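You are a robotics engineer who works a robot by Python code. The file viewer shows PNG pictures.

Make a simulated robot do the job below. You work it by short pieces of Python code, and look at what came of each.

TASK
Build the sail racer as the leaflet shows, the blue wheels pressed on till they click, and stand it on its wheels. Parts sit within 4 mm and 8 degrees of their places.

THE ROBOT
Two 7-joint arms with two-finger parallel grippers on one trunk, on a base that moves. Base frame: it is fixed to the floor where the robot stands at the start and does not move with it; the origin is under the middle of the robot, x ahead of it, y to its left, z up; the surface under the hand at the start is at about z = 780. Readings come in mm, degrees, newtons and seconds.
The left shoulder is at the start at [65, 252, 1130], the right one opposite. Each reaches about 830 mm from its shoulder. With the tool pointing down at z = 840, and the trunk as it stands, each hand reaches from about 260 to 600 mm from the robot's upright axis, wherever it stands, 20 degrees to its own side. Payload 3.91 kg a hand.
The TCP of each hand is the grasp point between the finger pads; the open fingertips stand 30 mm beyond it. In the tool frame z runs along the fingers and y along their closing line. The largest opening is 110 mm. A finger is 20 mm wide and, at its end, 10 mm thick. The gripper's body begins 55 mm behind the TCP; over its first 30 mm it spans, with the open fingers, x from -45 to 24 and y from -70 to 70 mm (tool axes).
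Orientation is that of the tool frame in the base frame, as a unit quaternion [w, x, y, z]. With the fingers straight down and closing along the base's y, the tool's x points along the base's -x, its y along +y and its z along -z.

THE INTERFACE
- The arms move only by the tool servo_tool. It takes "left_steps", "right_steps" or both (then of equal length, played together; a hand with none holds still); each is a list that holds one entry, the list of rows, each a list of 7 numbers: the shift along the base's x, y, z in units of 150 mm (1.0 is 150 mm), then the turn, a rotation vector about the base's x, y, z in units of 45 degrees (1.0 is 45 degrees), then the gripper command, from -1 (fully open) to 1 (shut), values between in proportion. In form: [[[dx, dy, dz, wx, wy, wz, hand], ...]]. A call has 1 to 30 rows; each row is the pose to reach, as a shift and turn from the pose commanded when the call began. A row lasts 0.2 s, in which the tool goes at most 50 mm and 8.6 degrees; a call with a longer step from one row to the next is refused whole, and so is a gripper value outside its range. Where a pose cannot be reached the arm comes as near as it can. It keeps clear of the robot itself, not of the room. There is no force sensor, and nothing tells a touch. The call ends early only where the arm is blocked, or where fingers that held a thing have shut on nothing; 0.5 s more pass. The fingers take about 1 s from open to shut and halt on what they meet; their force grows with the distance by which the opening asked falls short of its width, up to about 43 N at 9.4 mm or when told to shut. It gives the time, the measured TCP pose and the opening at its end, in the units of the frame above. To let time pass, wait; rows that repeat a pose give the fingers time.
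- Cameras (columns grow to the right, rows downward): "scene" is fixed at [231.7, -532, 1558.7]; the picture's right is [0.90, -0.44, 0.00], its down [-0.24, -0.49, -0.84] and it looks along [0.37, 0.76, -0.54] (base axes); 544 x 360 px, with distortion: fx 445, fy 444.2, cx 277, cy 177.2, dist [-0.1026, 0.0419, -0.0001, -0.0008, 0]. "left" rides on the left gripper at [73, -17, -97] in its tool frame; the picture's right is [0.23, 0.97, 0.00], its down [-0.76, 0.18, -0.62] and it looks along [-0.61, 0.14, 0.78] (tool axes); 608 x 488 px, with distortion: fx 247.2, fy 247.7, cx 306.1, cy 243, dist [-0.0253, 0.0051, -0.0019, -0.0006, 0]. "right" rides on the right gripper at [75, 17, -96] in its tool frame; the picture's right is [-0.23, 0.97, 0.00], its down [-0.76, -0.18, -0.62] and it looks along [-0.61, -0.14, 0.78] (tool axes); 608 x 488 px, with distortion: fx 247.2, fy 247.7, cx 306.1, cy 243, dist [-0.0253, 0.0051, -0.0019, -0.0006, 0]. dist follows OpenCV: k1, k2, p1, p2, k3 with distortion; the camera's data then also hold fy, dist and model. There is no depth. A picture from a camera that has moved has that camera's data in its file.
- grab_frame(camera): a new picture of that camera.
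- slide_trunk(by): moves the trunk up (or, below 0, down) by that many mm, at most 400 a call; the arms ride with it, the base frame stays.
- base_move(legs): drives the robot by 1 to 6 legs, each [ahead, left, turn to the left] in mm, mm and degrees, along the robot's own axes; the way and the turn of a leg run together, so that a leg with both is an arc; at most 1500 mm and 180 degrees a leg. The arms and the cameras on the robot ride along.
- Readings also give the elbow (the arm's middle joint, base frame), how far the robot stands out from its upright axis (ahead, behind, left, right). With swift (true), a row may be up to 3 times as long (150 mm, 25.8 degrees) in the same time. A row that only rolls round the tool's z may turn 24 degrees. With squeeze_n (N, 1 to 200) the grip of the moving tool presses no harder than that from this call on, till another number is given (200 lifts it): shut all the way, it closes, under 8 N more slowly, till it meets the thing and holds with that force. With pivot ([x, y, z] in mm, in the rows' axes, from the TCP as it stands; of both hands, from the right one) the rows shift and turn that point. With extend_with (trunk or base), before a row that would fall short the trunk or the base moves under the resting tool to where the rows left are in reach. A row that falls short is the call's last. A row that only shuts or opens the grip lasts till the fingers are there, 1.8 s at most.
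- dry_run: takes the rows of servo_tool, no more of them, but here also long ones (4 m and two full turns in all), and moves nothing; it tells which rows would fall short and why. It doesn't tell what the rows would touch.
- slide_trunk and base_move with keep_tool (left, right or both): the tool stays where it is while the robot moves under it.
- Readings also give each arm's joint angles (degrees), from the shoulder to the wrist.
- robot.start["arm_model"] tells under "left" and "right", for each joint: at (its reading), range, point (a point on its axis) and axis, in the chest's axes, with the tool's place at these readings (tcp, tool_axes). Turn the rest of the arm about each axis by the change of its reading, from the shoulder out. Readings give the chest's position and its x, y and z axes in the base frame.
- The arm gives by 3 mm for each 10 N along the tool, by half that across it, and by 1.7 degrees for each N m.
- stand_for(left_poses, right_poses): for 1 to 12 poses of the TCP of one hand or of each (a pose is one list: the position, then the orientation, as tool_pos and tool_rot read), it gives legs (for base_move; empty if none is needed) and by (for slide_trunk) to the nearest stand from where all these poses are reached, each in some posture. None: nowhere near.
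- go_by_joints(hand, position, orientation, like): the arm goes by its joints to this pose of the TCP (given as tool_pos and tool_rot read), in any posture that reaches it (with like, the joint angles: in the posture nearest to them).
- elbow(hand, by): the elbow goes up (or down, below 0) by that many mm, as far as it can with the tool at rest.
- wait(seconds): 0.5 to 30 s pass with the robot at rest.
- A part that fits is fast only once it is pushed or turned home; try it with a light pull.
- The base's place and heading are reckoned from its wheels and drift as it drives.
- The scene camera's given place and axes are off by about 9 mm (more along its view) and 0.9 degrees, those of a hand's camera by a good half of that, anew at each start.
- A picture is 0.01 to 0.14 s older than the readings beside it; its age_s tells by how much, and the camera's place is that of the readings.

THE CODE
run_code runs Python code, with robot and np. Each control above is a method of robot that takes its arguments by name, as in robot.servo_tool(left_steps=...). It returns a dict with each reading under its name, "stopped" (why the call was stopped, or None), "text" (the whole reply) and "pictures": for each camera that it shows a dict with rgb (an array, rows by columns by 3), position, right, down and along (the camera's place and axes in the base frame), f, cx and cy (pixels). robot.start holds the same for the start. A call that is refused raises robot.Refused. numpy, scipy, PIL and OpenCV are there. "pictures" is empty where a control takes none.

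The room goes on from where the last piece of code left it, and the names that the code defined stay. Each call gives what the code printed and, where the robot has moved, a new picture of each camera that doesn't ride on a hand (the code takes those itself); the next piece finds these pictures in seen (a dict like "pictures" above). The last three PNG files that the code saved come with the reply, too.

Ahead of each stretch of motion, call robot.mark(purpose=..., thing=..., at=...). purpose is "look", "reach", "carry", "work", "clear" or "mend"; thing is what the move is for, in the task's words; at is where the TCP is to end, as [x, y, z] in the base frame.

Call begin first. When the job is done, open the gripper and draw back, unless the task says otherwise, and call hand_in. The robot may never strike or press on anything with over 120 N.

Request:
begin()

```text
The code runs in /workdir/runs/start0.
time_s: 0.0
left_tool_pos: [311.6, 484.6, 1040.0]
left_tool_rot: [0.0, -0.001, 1.0, 0.0]
left_finger_gap: 110.2
left_joint angles: [52.4, 124.1, -27.9, 124.4, 116.7, -74.4, 15.0]
left_elbow: [19.6, 534.0, 1299.0]
right_tool_pos: [427.8, -345.4, 1033.7]
right_tool_rot: [0.0, 0.0, 1.0, -0.001]
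right_finger_gap: 110.1
right_joint angles: [128.7, 69.2, -86.1, 117.1, 100.3, -100.9, 49.1]
right_elbow: [206.0, -553.3, 1163.0]
trunk travel left (down, up): [-394.0, 120.0]
robot x, y, heading: [3.2, -3.4, -0.2]
stands out: [480.0, 293.0, 610.0, 621.0]
chest position: [48.3, 0.9, 1139.8]
chest axes: [[0.888, 0.0, -0.4598], [0.0, 1.0, 0.0], [0.4598, 0.0, 0.888]]
at 0 s; pictures: scene
```

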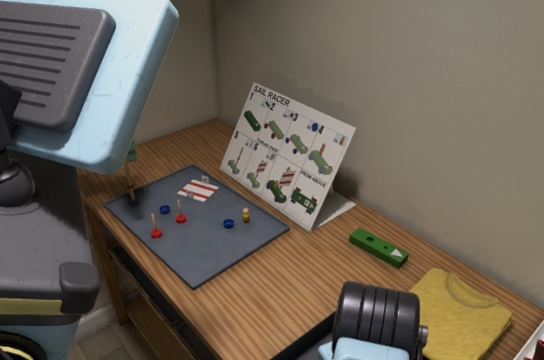

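```python
from PIL import Image
import cv2
print(robot.start.keys())
def save(p,name,scale=1,crop=None):
    im=Image.fromarray(p['rgb'])
    if crop: im=im.crop(crop)
    if scale!=1: im=im.resize((int(im.width*scale),int(im.height*scale)),Image.LANCZOS)
    im.save(name)
P={}
for c in ['scene','left','right']:
    r=robot.grab_frame(camera=c)
    P[c]=r['pictures'][c]
    print({k:v for k,v in P[c].items() if k!='rgb'})
save(P['scene'],'s.png',3)
save(P['left'],'l.png',2)
save(P['right'],'r.png',2)
print(robot.start['arm_model'])
```

```text
dict_keys(['stopped', 'text', 'time_s', 'left_tool_pos', 'left_tool_rot', 'left_finger_gap', 'left_joint angles', 'left_elbow', 'right_tool_pos', 'right_tool_rot', 'right_finger_gap', 'right_joint angles', 'right_elbow', 'trunk travel left (down, up)', 'robot x, y, heading', 'stands out', 'chest position', 'chest axes', 'pictures', 'arm_model'])
{'position': array([ 231.7, -532. , 1558.7]), 'right': array([ 0.9001, -0.4357,  0.    ]), 'down': array([-0.2364, -0.4883, -0.84  ]), 'along': array([ 0.366 ,  0.7561, -0.5425]), 'f': 445.0, 'cx': 277.0, 'cy': 177.2, 'fy': 444.2, 'dist': array([-1.026e-01,  4.190e-02, -1.000e-04, -8.000e-04,  0.000e+00]), 'model': 'radial', 'age_s': 0.092}
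{'position': array([ 238.7,  467. , 1138.8]), 'right': array([-2.254e-01,  9.742e-01,  7.000e-04]), 'down': array([0.7624, 0.176 , 0.6228]), 'along': array([ 0.6066,  0.1409, -0.7825]), 'f': 247.2, 'cx': 306.1, 'cy': 243.0, 'fy': 247.7, 'dist': array([-0.0253,  0.0051, -0.0019, -0.0006,  0.    ]), 'model': 'radial', 'age_s': 0.051}
{'position': array([ 352. , -326.3, 1130.3]), 'right': array([2.295e-01, 9.733e-01, 1.000e-04]), 'down': array([ 0.7606, -0.1794,  0.6239]), 'along': array([ 0.6073, -0.143 , -0.7815]), 'f': 247.2, 'cx': 306.1, 'cy': 243.0, 'fy': 247.7, 'dist': array([-0.0253,  0.0051, -0.0019, -0.0006,  0.    ]), 'model': 'radial', 'age_s': 0.052}
{'left': {'at': [52.39, 124.13, -27.95, 124.35, 116.66, -74.41, 15.04], 'range': [[-66.0, 170.0], [-23.0, 147.0], [-147.0, 147.0], [2.0, 144.0], [-164.0, 164.0], [-115.0, 115.0], [-172.0, 172.0]], 'point': [[20.0, 182.0, 0.0], [20.0, 252.0, 0.0], [-24.4, 334.6, 34.2], [-102.5, 535.4, 127.8], [-5.9, 535.8, 162.7], [192.5, 483.5, 202.2], [217.8, 483.5, 153.4]], 'axis': [[0.0, -1.0, 0.0], [0.6102, 0.0, 0.7922], [0.4445, -0.8278, -0.3424], [0.2933, 0.4956, -0.8175], [-0.9496, 0.25, -0.1891], [-0.2304, -0.9657, -0.1193], [-0.4598, 0.0, 0.888]], 'slides': [False, False, False, False, False, False, False], 'tcp': [279.9, 483.5, 33.5], 'tool_axes': [[-0.888, 0.0, -0.4598], [0.0, 1.0, 0.0], [0.4598, 0.0, -0.888]]}, 'right': {'at': [128.68, 69.23, -86.12, 117.11, 100.31, -100.94, 49.1], 'range': [[-66.0, 170.0], [-23.0, 147.0], [-147.0, 147.0], [2.0, 144.0], [-164.0, 164.0], [-115.0, 115.0], [-172.0, 172.0]], 'point': [[20.0, -182.0, 0.0], [20.0, -252.0, 0.0], [47.6, -345.3, 22.1], [132.7, -552.5, 92.8], [197.1, -499.8, 153.2], [298.3, -345.0, 250.3], [323.6, -345.0, 201.4]], 'axis': [[0.0, -1.0, 0.0], [0.6249, 0.0, -0.7807],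 [0.2769, -0.935, 0.2217], [-0.6729, -0.024, 0.7394], [0.4844, 0.7411, 0.4649], [0.6704, -0.6558, 0.3469], [0.4598, 0.0004, -0.888]], 'slides': [False, False, False, False, False, False, False], 'tcp': [385.7, -344.9, 81.5], 'tool_axes': [[-0.888, 0.0015, -0.4598], [0.0012, 1.0, 0.001], [0.4598, 0.0004, -0.888]]}}
at 0 s; pictures: s.png, l.png, r.png
```

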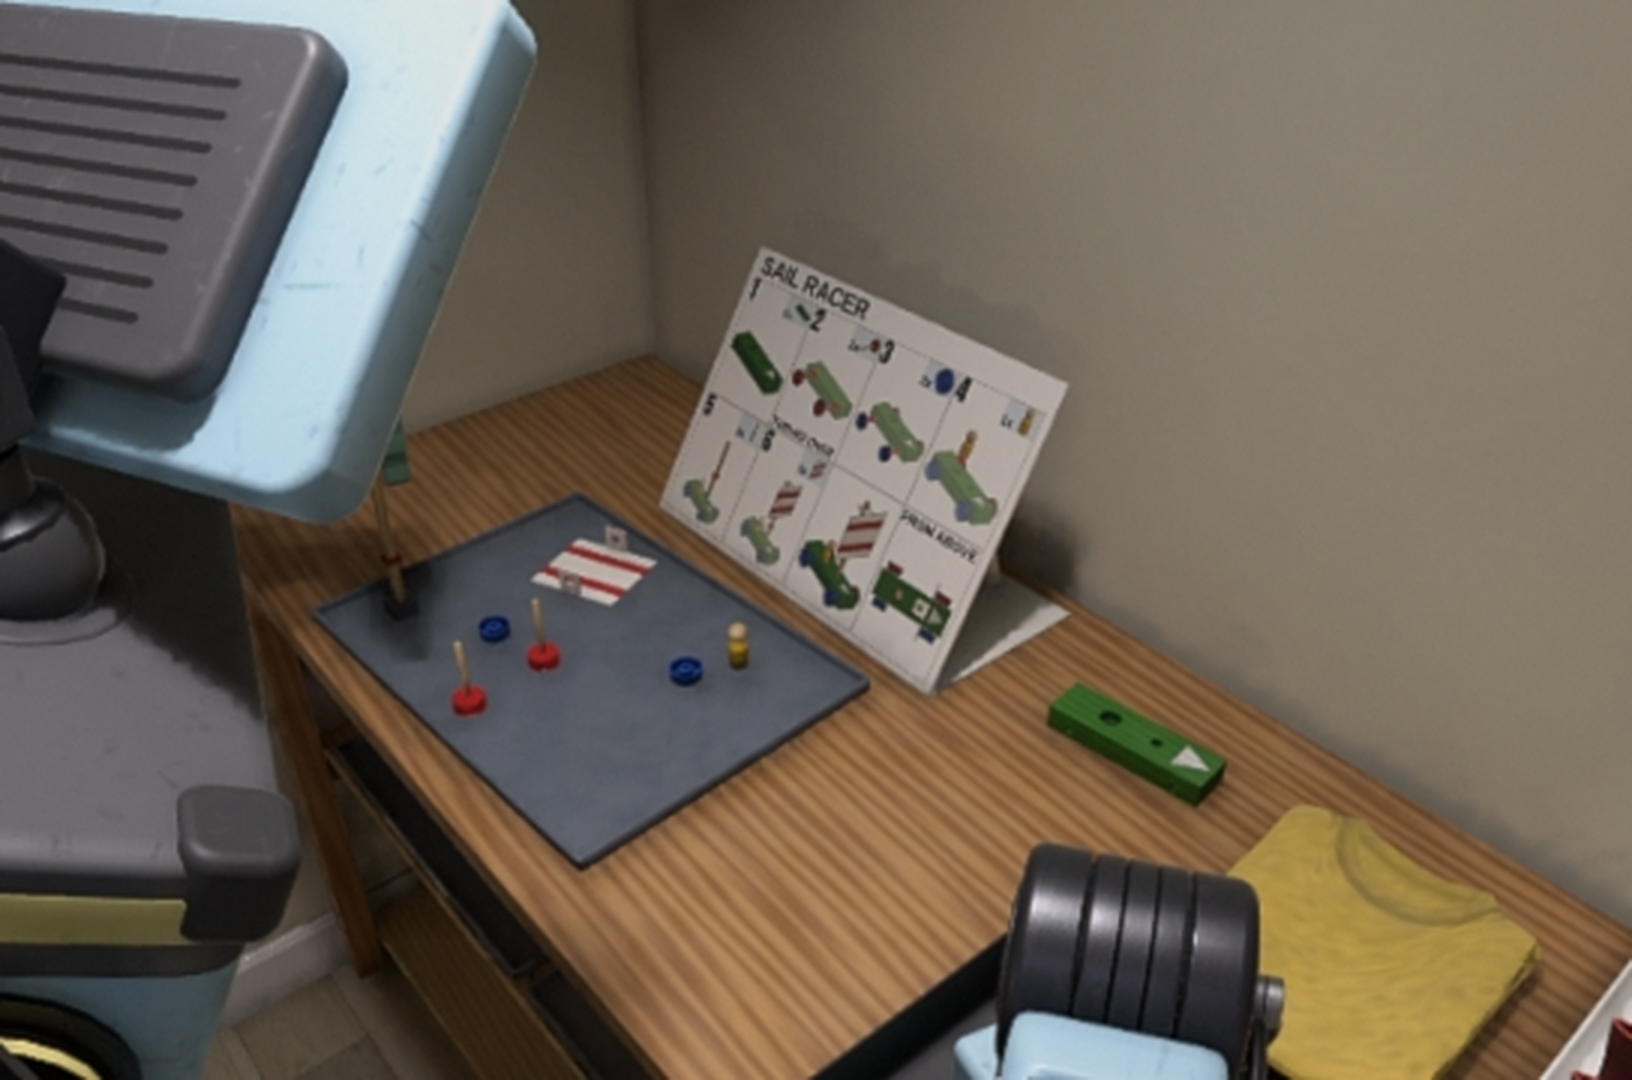

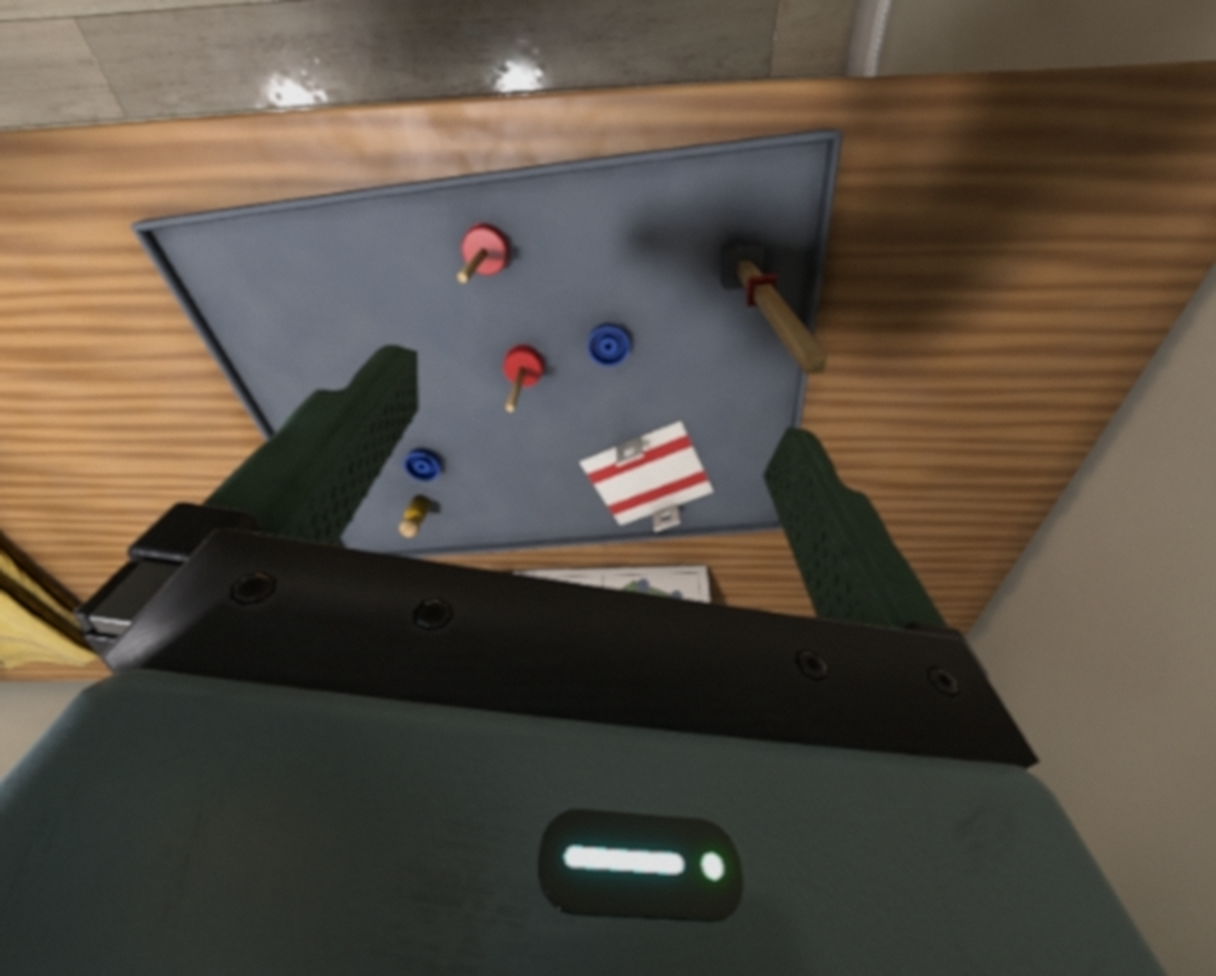

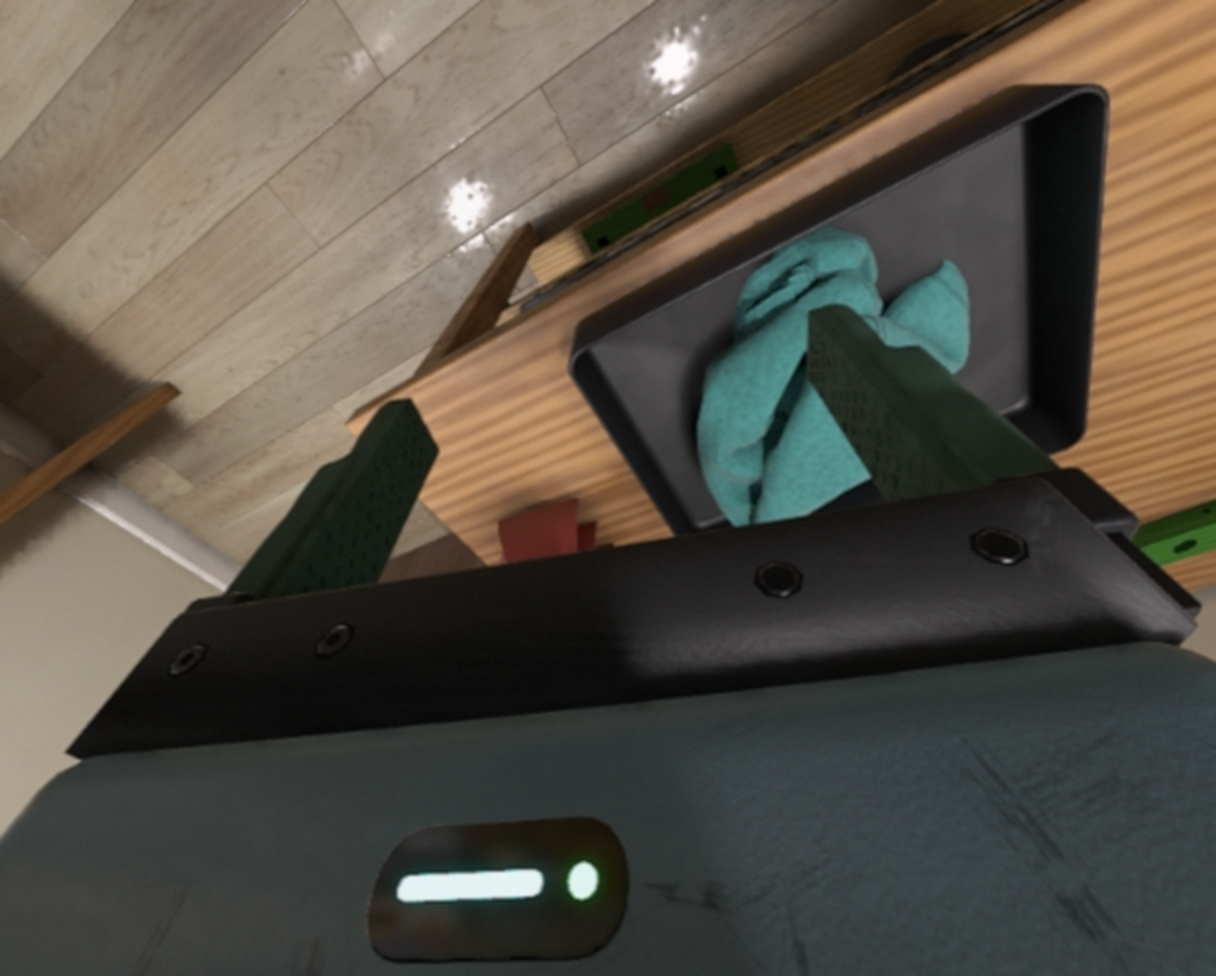

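```python
from scipy.spatial.transform import Rotation as Rot
def K(p): return np.array([[p['f'],0,p['cx']],[0,p['fy'],p['cy']],[0,0,1.]])
def Rc(p):
    R=np.array([p['right'],p['down'],p['along']]).T
    u,s,vt=np.linalg.svd(R); return u@vt
def ray(p,uv):
    n=cv2.undistortPointsIter(np.array([[uv]],float),K(p),np.array(p['dist']),None,None,(cv2.TERM_CRITERIA_COUNT|cv2.TERM_CRITERIA_EPS,50,1e-9))[0,0]
    d=Rc(p)@np.array([n[0],n[1],1]); return d/np.linalg.norm(d)
def hit(p,uv,z):
    d=ray(p,uv); o=np.array(p['position']); return o+d*(z-o[2])/d[2]
def proj(p,X):
    X=np.atleast_2d(np.array(X,float))
    Xc=(X-p['position'])@Rc(p)
    return cv2.projectPoints(Xc,np.zeros(3),np.zeros(3),K(p),np.array(p['dist']))[0][:,0]
def tri(obs):
    A=np.zeros((3,3));b=np.zeros(3)
    for p,uv in obs:
        d=ray(p,uv);M=np.eye(3)-np.outer(d,d);A+=M;b+=M@p['position']
    X=np.linalg.solve(A,b)
    return X,[np.round(proj(p,X)[0]-uv,1) for p,uv in obs]
def avg(c,n=8):
    ps=[robot.grab_frame(camera=c)['pictures'][c] for i in range(n)]
    p=dict(ps[-1]); p['f32']=np.mean([q['rgb'].astype(np.float32) for q in ps],0); p['rgb']=p['f32'].round().astype(np.uint8); return p
S0=avg('scene',12); L0=avg('left',6); R0=avg('right',4)
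np.set_printoptions(precision=1,suppress=True)
s=lambda u,v:(np.array([u,v])+.5)/3-.5
l=lambda u,v:(np.array([u,v])+.5)/2-.5
pairs={'tray_nr':((582,866),(134,226)),'tray_nl':((314,612),(840,130)),'red1':((469,699),(485,250)),'red2':((543,655),(524,366)),'tip1':((459,644),(463,277)),'tip2':((536,601),(510,408)),'blue1':((493,626),(609,345)),'blue2':((685,668),(423,465)),'head':((738,631),(408,528)),'collar':((391,560),(761,289)),'sailA':((531,579),(682,421)),'sailB':((612,605),(580,461)),'sailC':((657,563),(620,525)),'sailD':((579,539),(713,491)),'tab1':((570,583),(630,451)),'tab2':((616,538),(666,518)),'leafL':((660,505),(708,566))}
for k,(a,b) in pairs.items():
    print(k,*tri([(S0,s(*a)),(L0,l(*b))]),hit(S0,s(*a),785))
for k,a in {'leafBR':(932,693),'leafBL':(660,505),'b1':(1049,722),'b2':(1195,805),'b3':(1224,780),'tray_fr':(868,683),'tray_fl':(578,494),'back':(1070,614),'wall':(1632,932),'corner':(655,357),'edge':(650,1080)}.items(): print(k,hit(S0,s(*a),780))
src=np.float32([s(762,247),s(1068,384),s(932,693),s(660,505)])
H=cv2.getPerspectiveTransform(src,np.float32([[0,0],[1400,0],[1400,1000],[0,1000]]))
w=cv2.warpPerspective(S0['f32'],H,(1400,1000),flags=cv2.INTER_LANCZOS4)
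Image.fromarray(np.clip(w*1.4,0,255).astype(np.uint8)).save('leaf.png')
save(S0,'s1.png',8,(100,130,300,300))
save(S0,'s2.png',14,(335,215,425,280))
```

```text
tray_nr [368.1 187.9 798.7] [array([-0.3,  0.2]), array([0.2, 0.7])] [371.3 201.1 785. ]
tray_nl [226.6 587.9 819. ] [array([-0.7,  0.1]), array([-0.9,  2. ])] [228.3 639.1 785. ]
red1 [332.5 407.4 809.7] [array([-0.9,  0.5]), array([-0.1,  2.2])] [338.4 439.5 785. ]
red2 [406.9 440.4 808. ] [array([-1.2,  1.1]), array([-0. ,  3.1])] [416.8 473.4 785. ]
tip1 [332.6 407.9 869.3] [array([-1.1,  0.7]), array([-0. ,  3.3])] [348.5 524.7 785. ]
tip2 [407.9 440.2 867.9] [array([-1.3,  1.3]), array([0.1, 3.8])] [434.1 561.5 785. ]
blue1 [375.2 495.9 814. ] [array([-1.2,  0.9]), array([-0.2,  3.1])] [385.1 539.  785. ]
blue2 [517.3 367.8 805.5] [array([-1.2,  1.6]), array([0.2, 3.2])] [530.6 397.4 785. ]
head [567.8 362.8 832.8] [array([-1.2,  1.9]), array([0.3, 3.6])] [596.5 428.7 785. ]
collar [303.  562.5 870. ] [array([-1.1,  0.6]), array([-0.8,  3.4])] [315.6 699.6 785. ]
sailA [428.8 567.5 804.2] [array([-1.4,  1.5]), array([-0. ,  3.8])] [439.8 601.3 785. ]
sailB [489.4 496.9 798.7] [array([-1.4,  1.7]), array([0.2, 3.8])] [500.5 522.1 785. ]
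sailC [554.6 548.1 797.2] [array([-1. ,  1.7]), array([0.3, 3.1])] [565.6 572.9 785. ]
sailD [493.5 618.5 801.5] [array([-1.2,  1.8]), array([0.3, 3.9])] [505.9 652.2 785. ]
tab1 [460.1 533.  811.8] [array([-1.2,  1.4]), array([0.1, 3.4])] [473.8 577.1 785. ]
tab2 [523.3 583.  814.5] [array([-1.2,  2.1]), array([0.4, 4.1])] [542.2 636.9 785. ]
leafL [594.7 652.5 795.1] [array([-1. ,  2.2]), array([0.7, 3.8])] [607.1 679.8 785. ]
leafBR [721.6 271.6 780. ]
leafBL [609.5 687.7 780. ]
b1 [795.1 191.  780. ]
b2 [845.8  49.7 780. ]
b3 [886.8  62.4 780. ]
tray_fr [675.9 309.8 780. ]
tray_fl [533.9 750.7 780. ]
back [903.7 317.7 780. ]
wall [1058.6 -211.9  780. ]
corner [ 732.6 1053.7  780. ]
edge [355.6   1.3 780. ]
at 0 s; pictures: leaf.png, s1.png, s2.png
```

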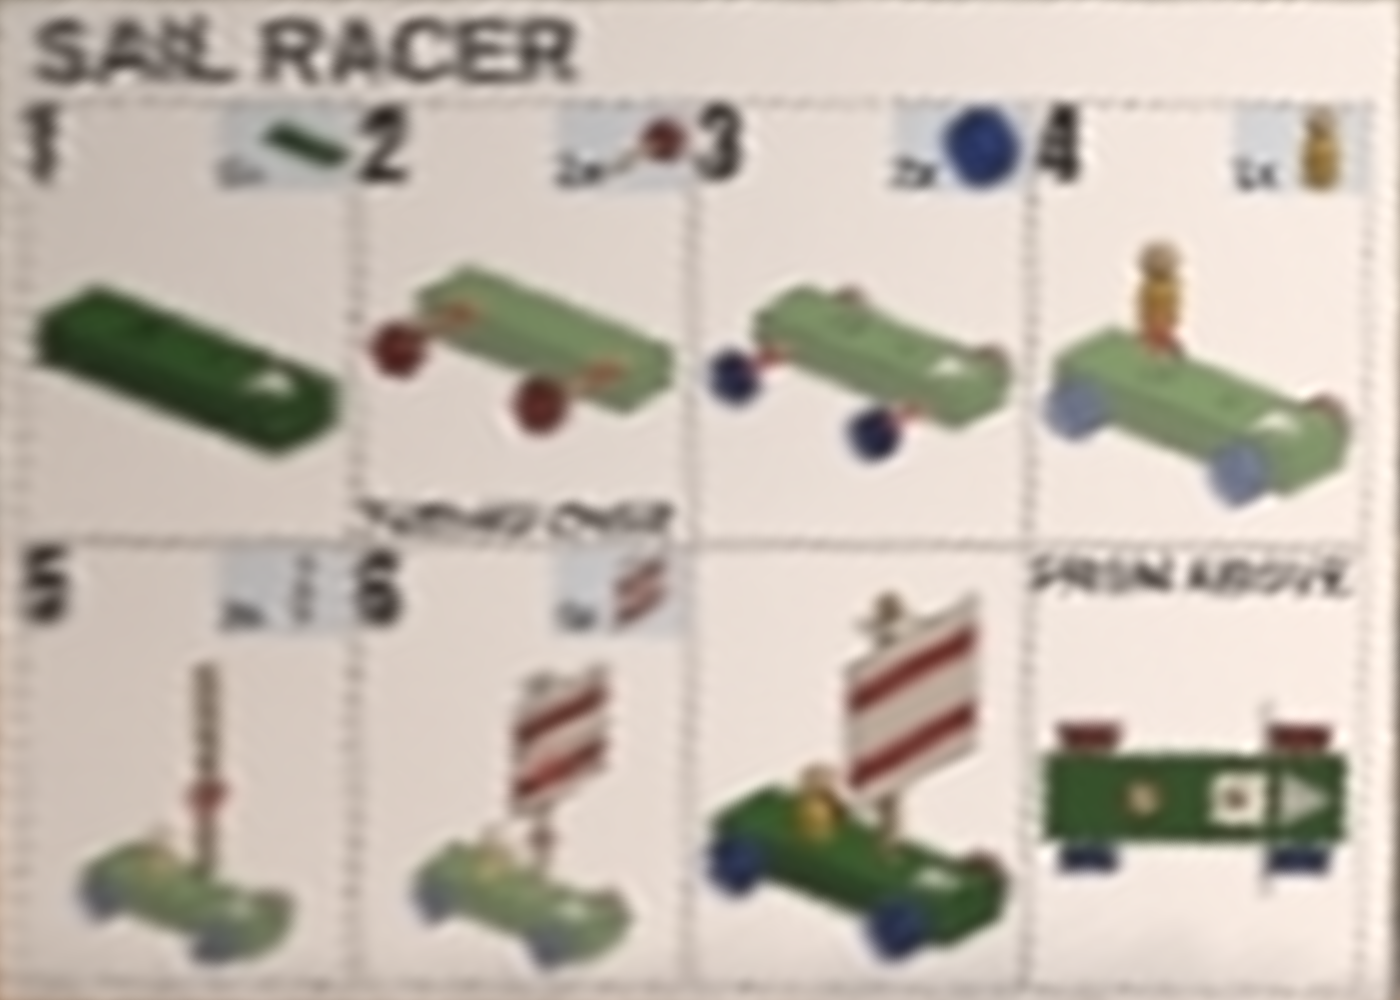

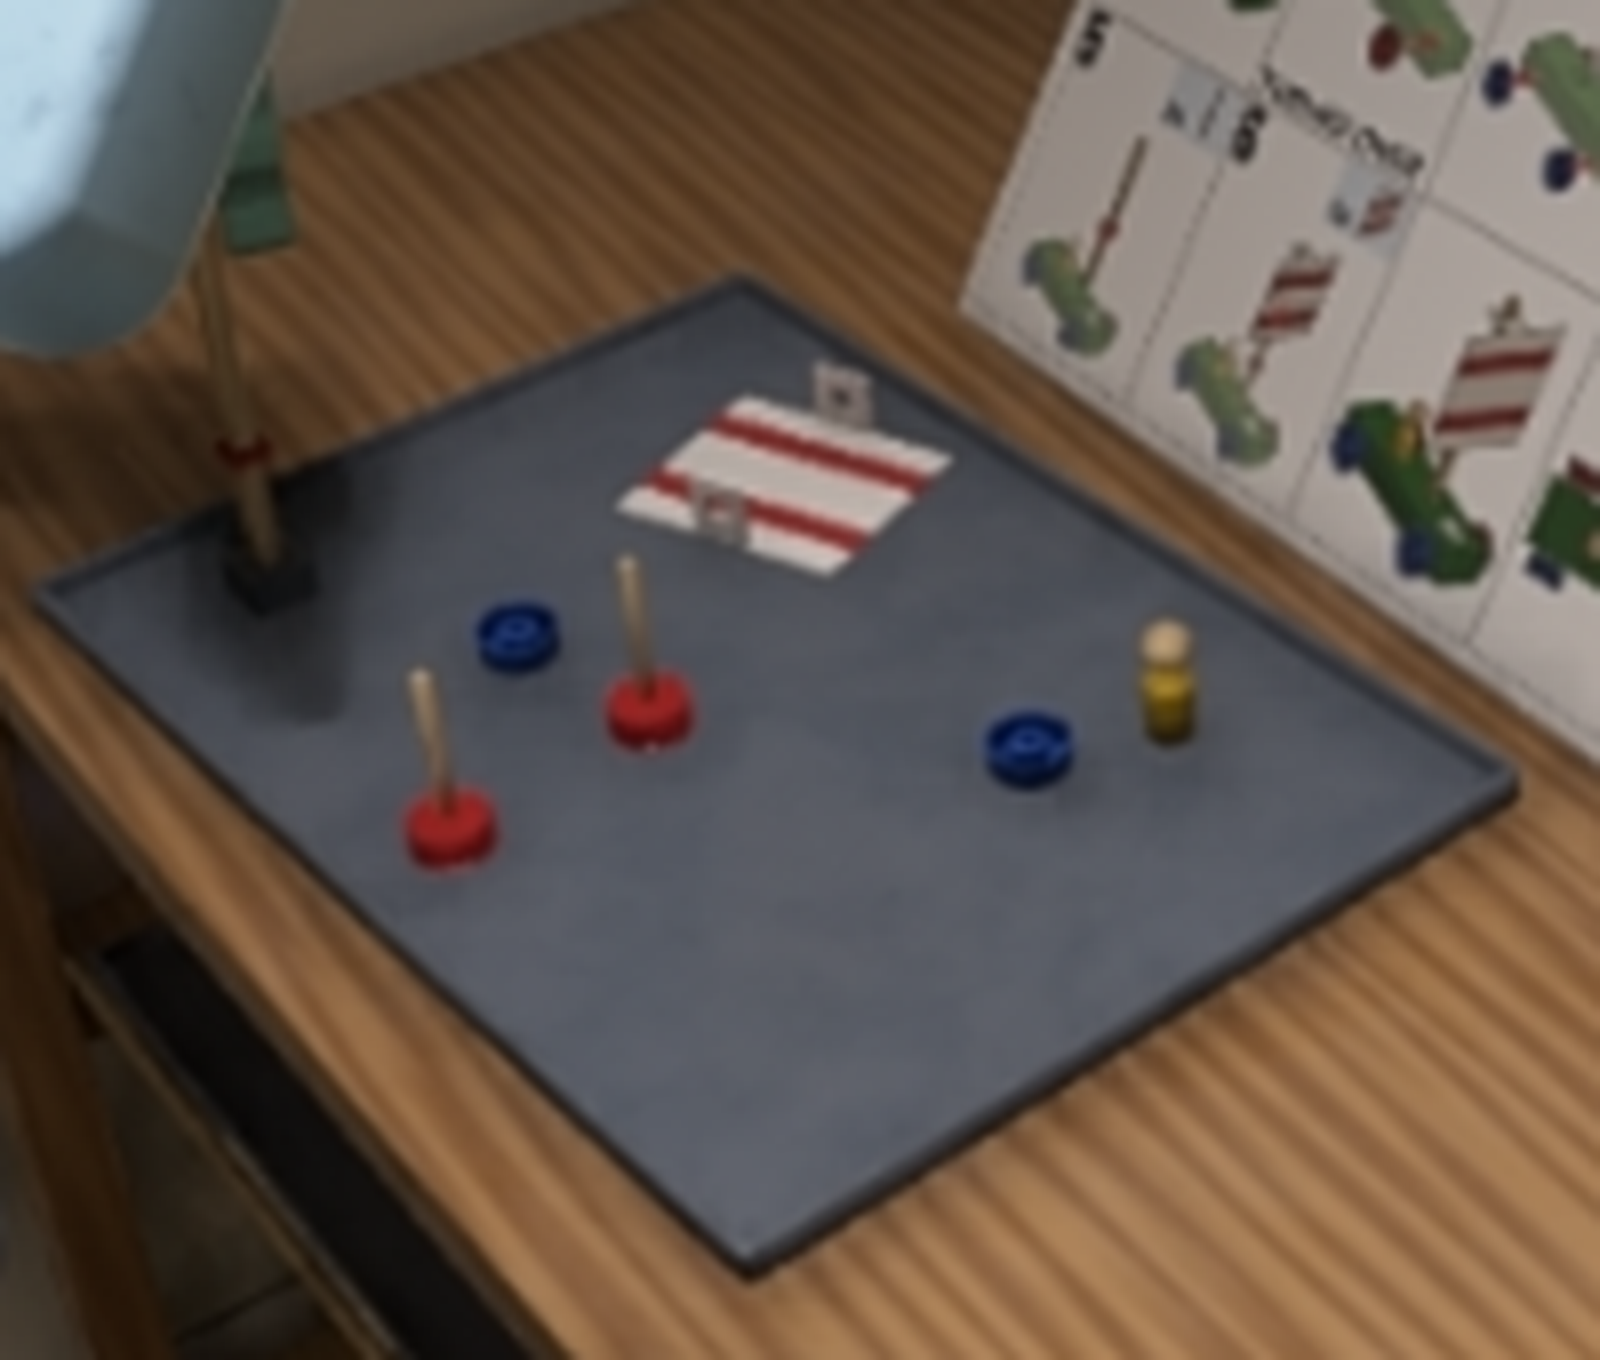

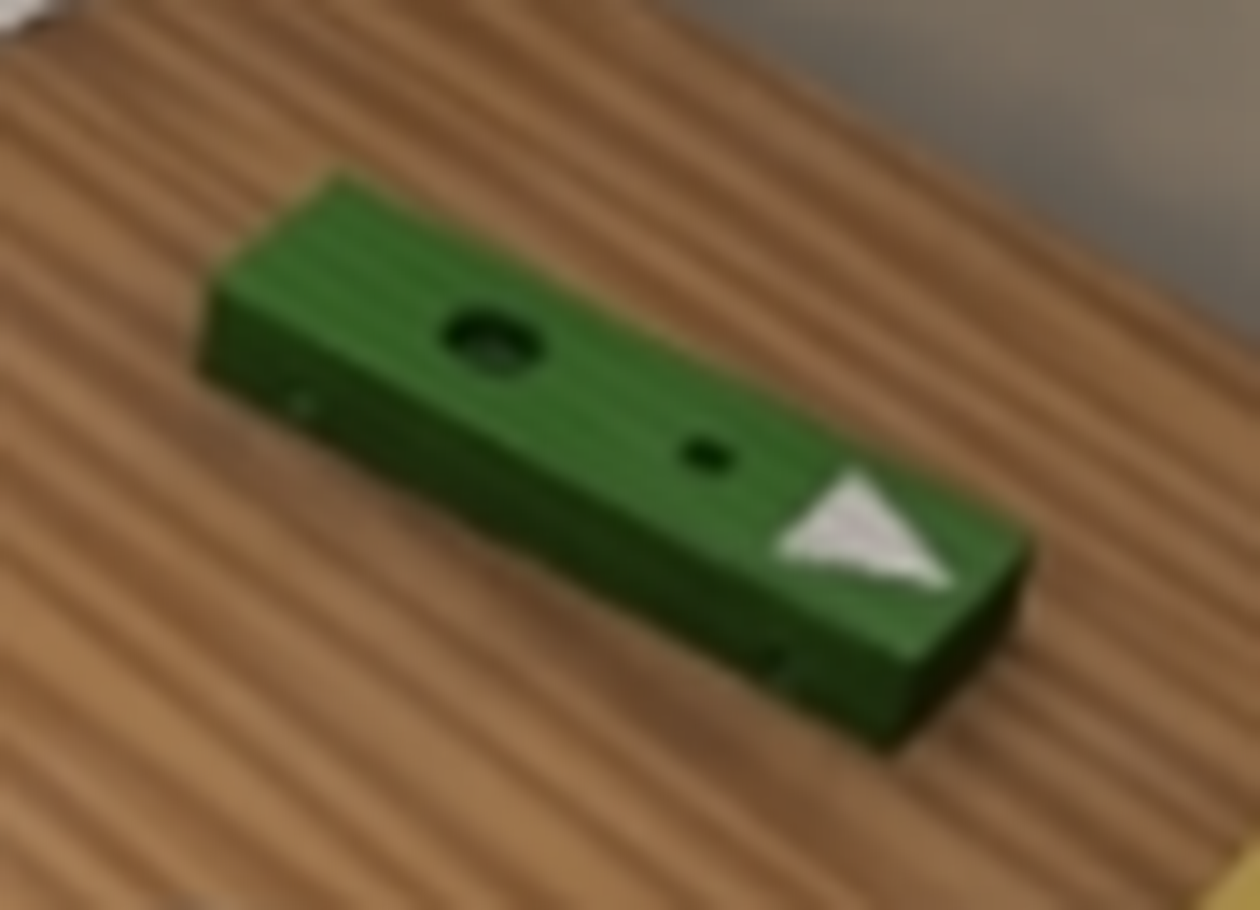

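```python
def crop(p,name,c,half,scale,gain=1.0,gamma=1.0,pts=None):
    a=p.get('f32',p['rgb'].astype(np.float32))
    hx,hy=(half,half) if np.isscalar(half) else half
    x0,y0=int(round(c[0]-hx)),int(round(c[1]-hy))
    M=np.array([[scale,0,-x0*scale],[0,scale,-y0*scale]],float)
    w=cv2.warpAffine(a,M,(int(2*hx*scale),int(2*hy*scale)),flags=cv2.INTER_CUBIC)
    w=(np.clip(w*gain/255,0,1)**gamma*255).astype(np.uint8)
    if pts is not None:
        for q in pts: cv2.circle(w,(int(round((q[0]-x0)*scale)),int(round((q[1]-y0)*scale))),2,(255,0,255),-1)
    Image.fromarray(w).save(name); print(name,'px = (%d,%d)+uv/%g'%(x0,y0,scale))
crop(L0,'a.png',(310,190),(120,90),6,1.2)
crop(R0,'b.png',(575,270),(35,30),14,1.5)
for k,a in {'seat':(493,340),'mast':(708,455),'c1':(212,283),'c2':(342,172),'c3':(1033,540),'c4':(908,662)}.items():
    uv=np.array([335,215])+(np.array(a)+.5)/14-.5
    print(k,hit(S0,uv,804),hit(S0,uv,815))
print(hit(R0,l(1186,547),804))
for k,(a,b) in pairs.items(): print(k,hit(L0,l(*b),790))
print('edge',hit(L0,l(0,133),780),hit(L0,l(1216,62),780),hit(R0,l(348,425),780),hit(R0,l(1085,0),780))
print('bin',[hit(R0,l(*a),850) for a in [(1105,90),(1085,440),(572,365)]])
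def q_of(R): 
    q=Rot.from_matrix(R).as_quat(); return [q[3],q[0],q[1],q[2]]
Rz=lambda a:Rot.from_euler('z',a,degrees=True).as_matrix()
Rx=lambda a:Rot.from_euler('x',a,degrees=True).as_matrix()
Ry=lambda a:Rot.from_euler('y',a,degrees=True).as_matrix()
DOWN=np.diag([-1.,1,-1])
for yaw in (109.5,-70.5):
    print(yaw,robot.stand_for(right_poses=[[825,110,815]+q_of(Rz(yaw)@DOWN)]))
    print(yaw,robot.stand_for(left_poses=[[825,110,815]+q_of(Rz(yaw)@DOWN)]))
```

```text
a.png px = (190,100)+uv/6
b.png px = (540,240)+uv/14
seat [828.6 150.2 804. ] [819.9 140.3 815. ]
mast [845.  106.6 804. ] [836.1  97.3 815. ]
c1 [790.8 187.  804. ] [782.7 176.5 815. ]
c2 [831.5 203.5 804. ] [822.7 192.7 815. ]
c3 [883.5  62.  804. ] [874.   53.4 815. ]
c4 [843.4  47.2 804. ] [834.5  38.8 815. ]
[807.5 137.  804. ]
tray_nr [370.5 180.8 790. ]
tray_nl [223.5 598.9 790. ]
red1 [335.4 403.7 790. ]
red2 [411.  438.3 790. ]
tip1 [355.9 390.4 790. ]
tip2 [449.5 431.6 790. ]
blue1 [380.5 497.3 790. ]
blue2 [523.2 362.9 790. ]
head [604.  347.9 790. ]
collar [317.7 590.2 790. ]
sailA [430.  569.6 790. ]
sailB [488.  495.9 790. ]
sailC [553.5 547.3 790. ]
sailD [493.7 619.9 790. ]
tab1 [468.2 535.5 790. ]
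tab2 [534.9 587.8 790. ]
leafL [589.4 649.8 790. ]
edge [336.6 111.3 780. ] [145.  794.5 780. ] [ 510.7 -589.2  780. ] [368.9 -79.  780. ]
bin [array([ 399.6, -109.3,  850. ]), array([605.5, -51.5, 850. ]), array([ 472.5, -380. ,  850. ])]
109.5 {'stopped': None, 'text': 'legs: [[75.0, 75.0, 0.0], [0.0, 0.0, 60.0]]\nby: -100.0', 'legs': [[75.0, 75.0, 0.0], [0.0, 0.0, 60.0]], 'by': -100.0, 'pictures': {}}
109.5 {'stopped': None, 'text': 'legs: [[150.0, -150.0, 0.0], [0.0, 0.0, -30.0]]\nby: 0.0', 'legs': [[150.0, -150.0, 0.0], [0.0, 0.0, -30.0]], 'by': 0.0, 'pictures': {}}
-70.5 {'stopped': None, 'text': 'legs: [[75.0, 75.0, 0.0], [0.0, 0.0, 60.0]]\nby: -100.0', 'legs': [[75.0, 75.0, 0.0], [0.0, 0.0, 60.0]], 'by': -100.0, 'pictures': {}}
-70.5 {'stopped': None, 'text': 'legs: [[150.0, -150.0, 0.0], [0.0, 0.0, -30.0]]\nby: 0.0', 'legs': [[150.0, -150.0, 0.0], [0.0, 0.0, -30.0]], 'by': 0.0, 'pictures': {}}
at 0 s; pictures: scene, a.png, b.png
```

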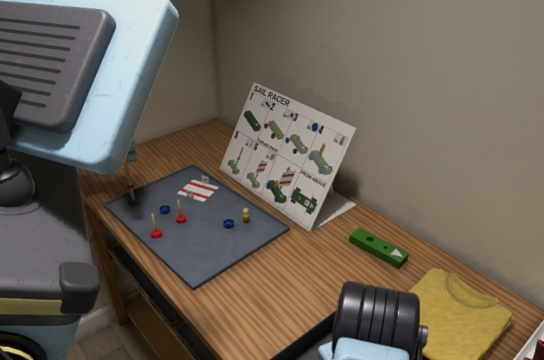

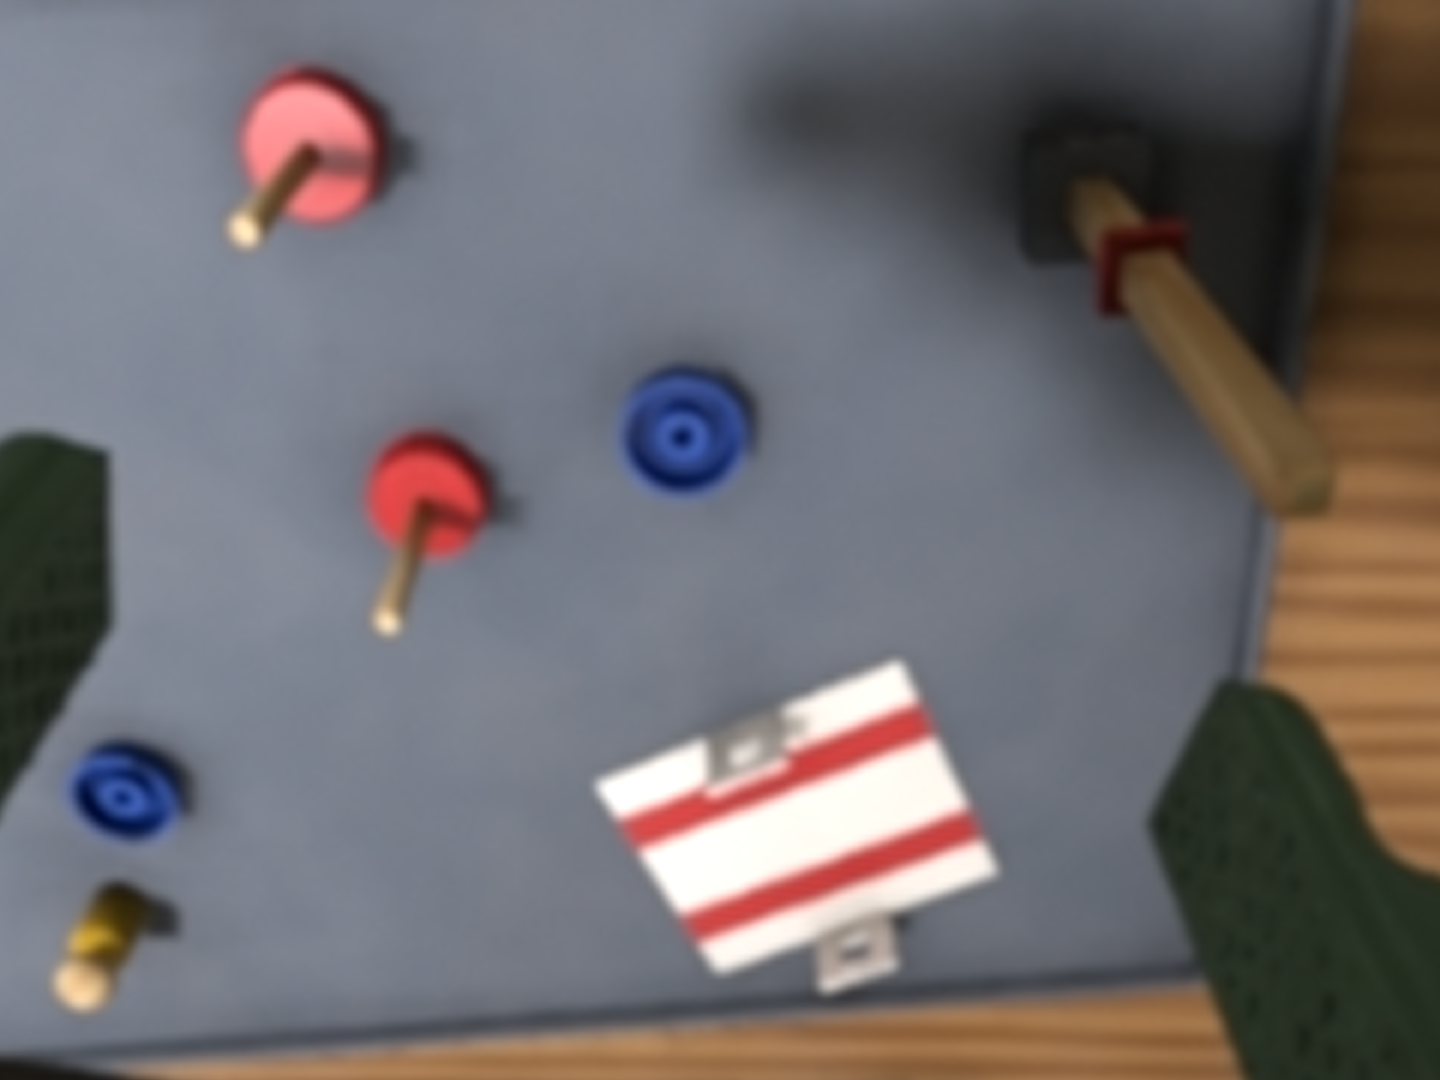

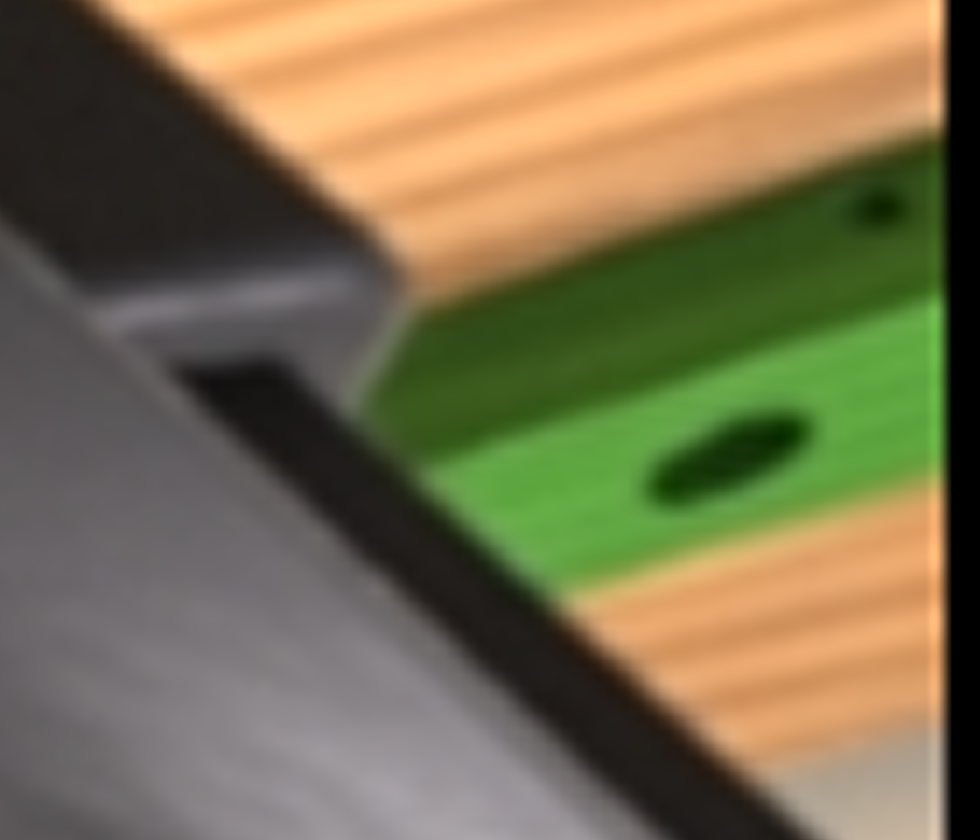

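```python
for z in (0,150,300,500):
    print(z,[hit(L0,(u,0),z)[:2] for u in (0,100,200,300)],[hit(R0,(u,0),z)[:2] for u in (300,400,500,607)])
print('leg',tri([(S0,s(365,975)),(S0,s(365,975.01))])[0] if 0 else hit(S0,s(365,975),0), hit(R0,l(528,226),0), 'shelf',[hit(R0,l(940,0),z) for z in (100,200)],[hit(R0,l(530,255),z) for z in (100,200)])
AM=robot.start['arm_model']
def fk(hand,q,chest):
    m=AM[hand]; R=np.eye(3); t=np.zeros(3); pts=[];ax=[]
    for i in range(7):
        p=np.array(m['point'][i]);a=np.array(m['axis'][i]);a=a/np.linalg.norm(a)
        pts.append(R@p+t);ax.append(R@a)
        Ri=Rot.from_rotvec(a*np.radians(q[i]-m['at'][i])).as_matrix()
        t=t+R@(p-Ri@p);R=R@Ri
    cp,cR=chest
    return cR@(R@np.array(m['tcp'])+t)+cp, cR@R@np.array(m['tool_axes']).T, np.array(pts)@cR.T+cp, np.array(ax)@cR.T
def chest_of(r): return np.array(r['chest position']),np.array(r['chest axes']).T
st=robot.start
for h in ('left','right'):
    print(fk(h,st[h+'_joint angles'],chest_of(st))[:3])
r=robot.grab_frame(camera='left'); print(r['text'])
d=robot.dry_run(right_steps=[[[ (700-428)/150,(-50+345)/150,(830-1034)/150,0,0,110/45,-1]]]); print(d['text'])
d=robot.dry_run(right_steps=[[[ (820-428)/150,(112+345)/150,(812-1034)/150,0,0,110/45,-1]]]); print(d['text'])
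```

```text
0 [array([ 343. , -562.6]), array([ 267.3, -234.3]), array([193.9,  93.9]), array([119.6, 419.8])] [array([ 226.8, -316.9]), array([301.6,   6.6]), array([375.5, 333.1]), array([456.9, 684. ])]
150 [array([ 329.2, -427. ]), array([ 263.6, -141.9]), array([199.8, 143. ]), array([135.2, 426. ])] [array([ 243.4, -318.1]), array([308.3, -37.6]), array([372.4, 245.6]), array([442.9, 549.9])]
300 [array([ 315.5, -291.4]), array([259.8, -49.6]), array([205.7, 192.2]), array([150.9, 432.2])] [array([ 260. , -319.4]), array([315. , -81.8]), array([369.2, 158.1]), array([429. , 415.9])]
500 [array([ 297.2, -110.6]), array([254.8,  73.6]), array([213.5, 257.7]), array([171.9, 440.5])] [array([ 282.2, -321. ]), array([ 323.9, -140.7]), array([365.1,  41.4]), array([410.5, 237.1])]
leg [163.9 873.1   0. ] [ 521.2 -545.8    0. ] shelf [array([352.4, 184.4, 100. ]), array([352.3, 134.8, 200. ])] [array([ 555.7, -539.6,  100. ]), array([ 535.9, -518.9,  200. ])]
(array([ 312.3,  483.8, 1040.9]), array([[-1.,  0.,  0.],
       [ 0.,  1., -0.],
       [-0., -0., -1.]]), array([[  66.1,  182.9, 1130.6],
       [  66.1,  252.9, 1130.6],
       [  42.4,  335.5, 1181.3],
       [  16.1,  536.4, 1300.3],
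       [ 117.9,  536.6, 1286.9],
       [ 312.2,  484. , 1230.9],
       [ 312.3,  484. , 1175.9]]))
(array([ 428.5, -343.8, 1035.1]), array([[-1.,  0.,  0.],
       [ 0.,  1.,  0.],
       [-0.,  0., -1.]]), array([[  66.1, -181.1, 1130.6],
       [  66.1, -251.1, 1130.6],
       [ 100.8, -344.4, 1137.6],
       [ 208.9, -551.5, 1161.3],
       [ 293.9, -498.8, 1185.4],
       [ 428.3, -343.9, 1225.2],
       [ 428.4, -343.9, 1170.1]]))
taken
right hand would fall short: row 1 (row 1: the arm is stretched; short by 38.0 mm and 9.0 degrees; the last pose is in reach with the trunk moved by -150.0 mm; with extend_with the robot looks for a place from which the rows are in reach)
right hand would fall short: row 1 (row 1: the arm is stretched; short by 236.0 mm and 40.0 degrees; no clear posture reaches the last pose from here; it does with the base 300.0 mm ahead and 0.0 to the left; with extend_with the robot looks for a place from which the rows are in reach)
at 0 s; pictures: scene
```

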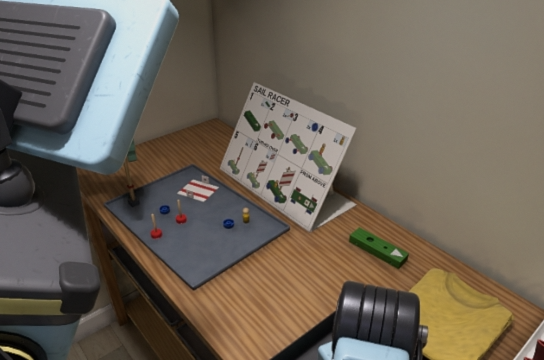

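```python
from scipy.spatial.transform import Slerp
from scipy.optimize import least_squares
from scipy.ndimage import gaussian_filter1d, map_coordinates, gaussian_filter
ST=dict(robot.start)
def upd(r):
    for k,v in r.items():
        if k not in('pictures',): ST[k]=v
    return r
def R_of(q): return Rot.from_quat([q[1],q[2],q[3],q[0]]).as_matrix()
def pose(h): return np.array(ST[h+'_tool_pos'],float),R_of(ST[h+'_tool_rot'])
GR={'left':-1.,'right':-1.}
g_of=lambda mm: float(np.clip(1-2*mm/110,-1,1))
def ang(A,B): return np.degrees(np.linalg.norm(Rot.from_matrix(A@B.T).as_rotvec()))
def dense(h,wps,vmax,wmax,blend,start=None):
    p0,R0_=start if start else pose(h)
    P=[p0];Rs=[R0_];G=[GR[h]]
    for w in wps:
        P.append(np.array(w[0],float) if w[0] is not None else P[-1]);Rs.append(w[1] if w[1] is not None else Rs[-1]);G.append(w[2] if len(w)>2 and w[2] is not None else G[-1])
    T=[0]
    for i in range(1,len(P)): T.append(T[-1]+max(np.linalg.norm(P[i]-P[i-1])/vmax,ang(Rs[i],Rs[i-1])/wmax,abs(G[i]-G[i-1])/0.5,0.05))
    t=np.linspace(0,T[-1],400);P=np.array(P)
    X=np.stack([np.interp(t,T,P[:,k]) for k in range(3)],1)
    Q=Slerp(T,Rot.from_matrix(Rs))(t).as_quat()
    for i in range(1,len(Q)):
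        if Q[i]@Q[i-1]<0:Q[i]*=-1
    if len(P)>2 and blend>0:
        def sm(A):
            B=np.vstack([2*A[0]-A[:0:-1],A,2*A[-1]-A[-2::-1]]);return gaussian_filter1d(B,blend/T[-1]*400,axis=0)[399:799]
        X=sm(X);Q=sm(Q)
    return T[-1],X,Q,np.interp(t,T,G)
def prof(n):
    v=np.minimum(1,np.minimum(np.arange(1,n+1),np.arange(n,0,-1))/2.5);return np.cumsum(v)/v.sum(),v.sum()
def plan(left=None,right=None,vmax=42,wmax=8,blend=0.6,nmin=1):
    D={h:dense(h,w,vmax,wmax,blend) for h,w in(('left',left),('right',right)) if w}
    T=max(d[0] for d in D.values());n=nmin
    while prof(n)[1]<T:n+=1
    sx=prof(n)[0]*399;out={}
    for h,(T,X,Q,G) in D.items():
        I=lambda A:np.stack([np.interp(sx,np.arange(400),A[:,k]) for k in range(A.shape[1])],1)
        out[h]=(I(X),Rot.from_quat(I(Q)).as_matrix(),np.interp(sx,np.arange(400),G))
    return out,n
def rows_of(pl,i0,i1,ref):
    X,Rs,G=pl
    return [[*map(float,(X[i]-ref[0])/150),*map(float,np.degrees(Rot.from_matrix(Rs[i]@ref[1].T).as_rotvec())/45),float(np.clip(G[i],-1,1))] for i in range(i0,i1)]
def show(hs=('left','right')):
    for h in hs: print(h,ST[h+'_tool_pos'],ST[h+'_tool_rot'],'gap',ST[h+'_finger_gap'],'q',ST[h+'_joint angles'],'elb',ST[h+'_elbow'])
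def move(left=None,right=None,dry=False,vmax=42,wmax=8,blend=0.6,nmin=1,**kw):
    pl,n=plan(left,right,vmax,wmax,blend,nmin)
    ref={h:pose(h) for h in pl}
    if dry:
        idx=np.unique(np.linspace(0,n-1,min(n,30)).round().astype(int))
        r=robot.dry_run(**{h+'_steps':[[rows_of(pl[h],i,i+1,ref[h])[0] for i in idx]] for h in pl});print('dry',n,r['text']);return r
    k=int(np.ceil(n/30));cuts=np.linspace(0,n,k+1).round().astype(int)
    for a,b in zip(cuts[:-1],cuts[1:]):
        r=upd(robot.servo_tool(**{h+'_steps':[rows_of(pl[h],a,b,ref[h])] for h in pl},**kw))
        for h in pl: ref[h]=(pl[h][0][b-1],pl[h][1][b-1]);GR[h]=float(pl[h][2][b-1])
        if r['stopped']: print('STOPPED',r['stopped'],r['text']);break
    for h in pl: print(h,'rows',n,'err',pose(h)[0]-pl[h][0][-1],round(ang(pose(h)[1],pl[h][1][-1]),2))
    show(list(pl));return r
def grip(h,g,**kw):
    r=upd(robot.servo_tool(**{h+'_steps':[[[0,0,0,0,0,0,float(g)]]]},**kw));GR[h]=float(g)
    if r['stopped']:print('STOPPED',r['stopped'])
    show([h]);return r
# camera in tool frame (nominal)
HE0={}
for h,p in(('left',L0),('right',R0)):
    tp,tR=pose(h);HE0[h]=(tR.T@(p['position']-tp),tR.T@Rc(p));print(h,HE0[h][0],np.round(HE0[h][1].T*1000))
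def vcam(h,tp,tR):
    p=dict(L0);R=tR@HE0[h][1];p.update(position=tp+tR@HE0[h][0],right=R[:,0],down=R[:,1],along=R[:,2]);return p
for yaw,pos in((40,[440,-320,1030]),(75,[470,-300,1020])):
    print(proj(vcam('right',np.array(pos),Rz(yaw)@DOWN),[[200,0,300],[0,0,300],[200,-200,300],[200,200,300],[0,-220,300],[200,0,700]]))
for i in range(3):
    p=robot.grab_frame(camera='left')['pictures']['left'];print(p['position'].tolist(),p['right'].tolist())
```

```text
left [ 72.9 -17.5 -98.8] [[ 223.  975.   -1.]
 [-763.  174. -623.]
 [-607.  140.  782.]]
right [ 75.8  18.9 -96.6] [[-229.  973.   -2.]
 [-761. -181. -624.]
 [-607. -141.  782.]]
[[ 451.7   52.1]
 [ 519.7  -47.6]
 [ 392.5    5.5]
 [ 501.    91.6]
 [ 448.9 -124.7]
 [ 583.5   57.1]]
[[425.6 134.1]
 [494.1 100.7]
 [410.   65.8]
 [437.2 185.9]
 [488.7  10.8]
 [505.9 193.6]]
[238.7, 467.0, 1138.8] [-0.2254, 0.9742, 0.0007]
[238.7, 467.0, 1138.8] [-0.2254, 0.9742, 0.0007]
[238.7, 467.0, 1138.8] [-0.2254, 0.9742, 0.0007]
at 0 s; pictures: none, as the robot has not moved
```

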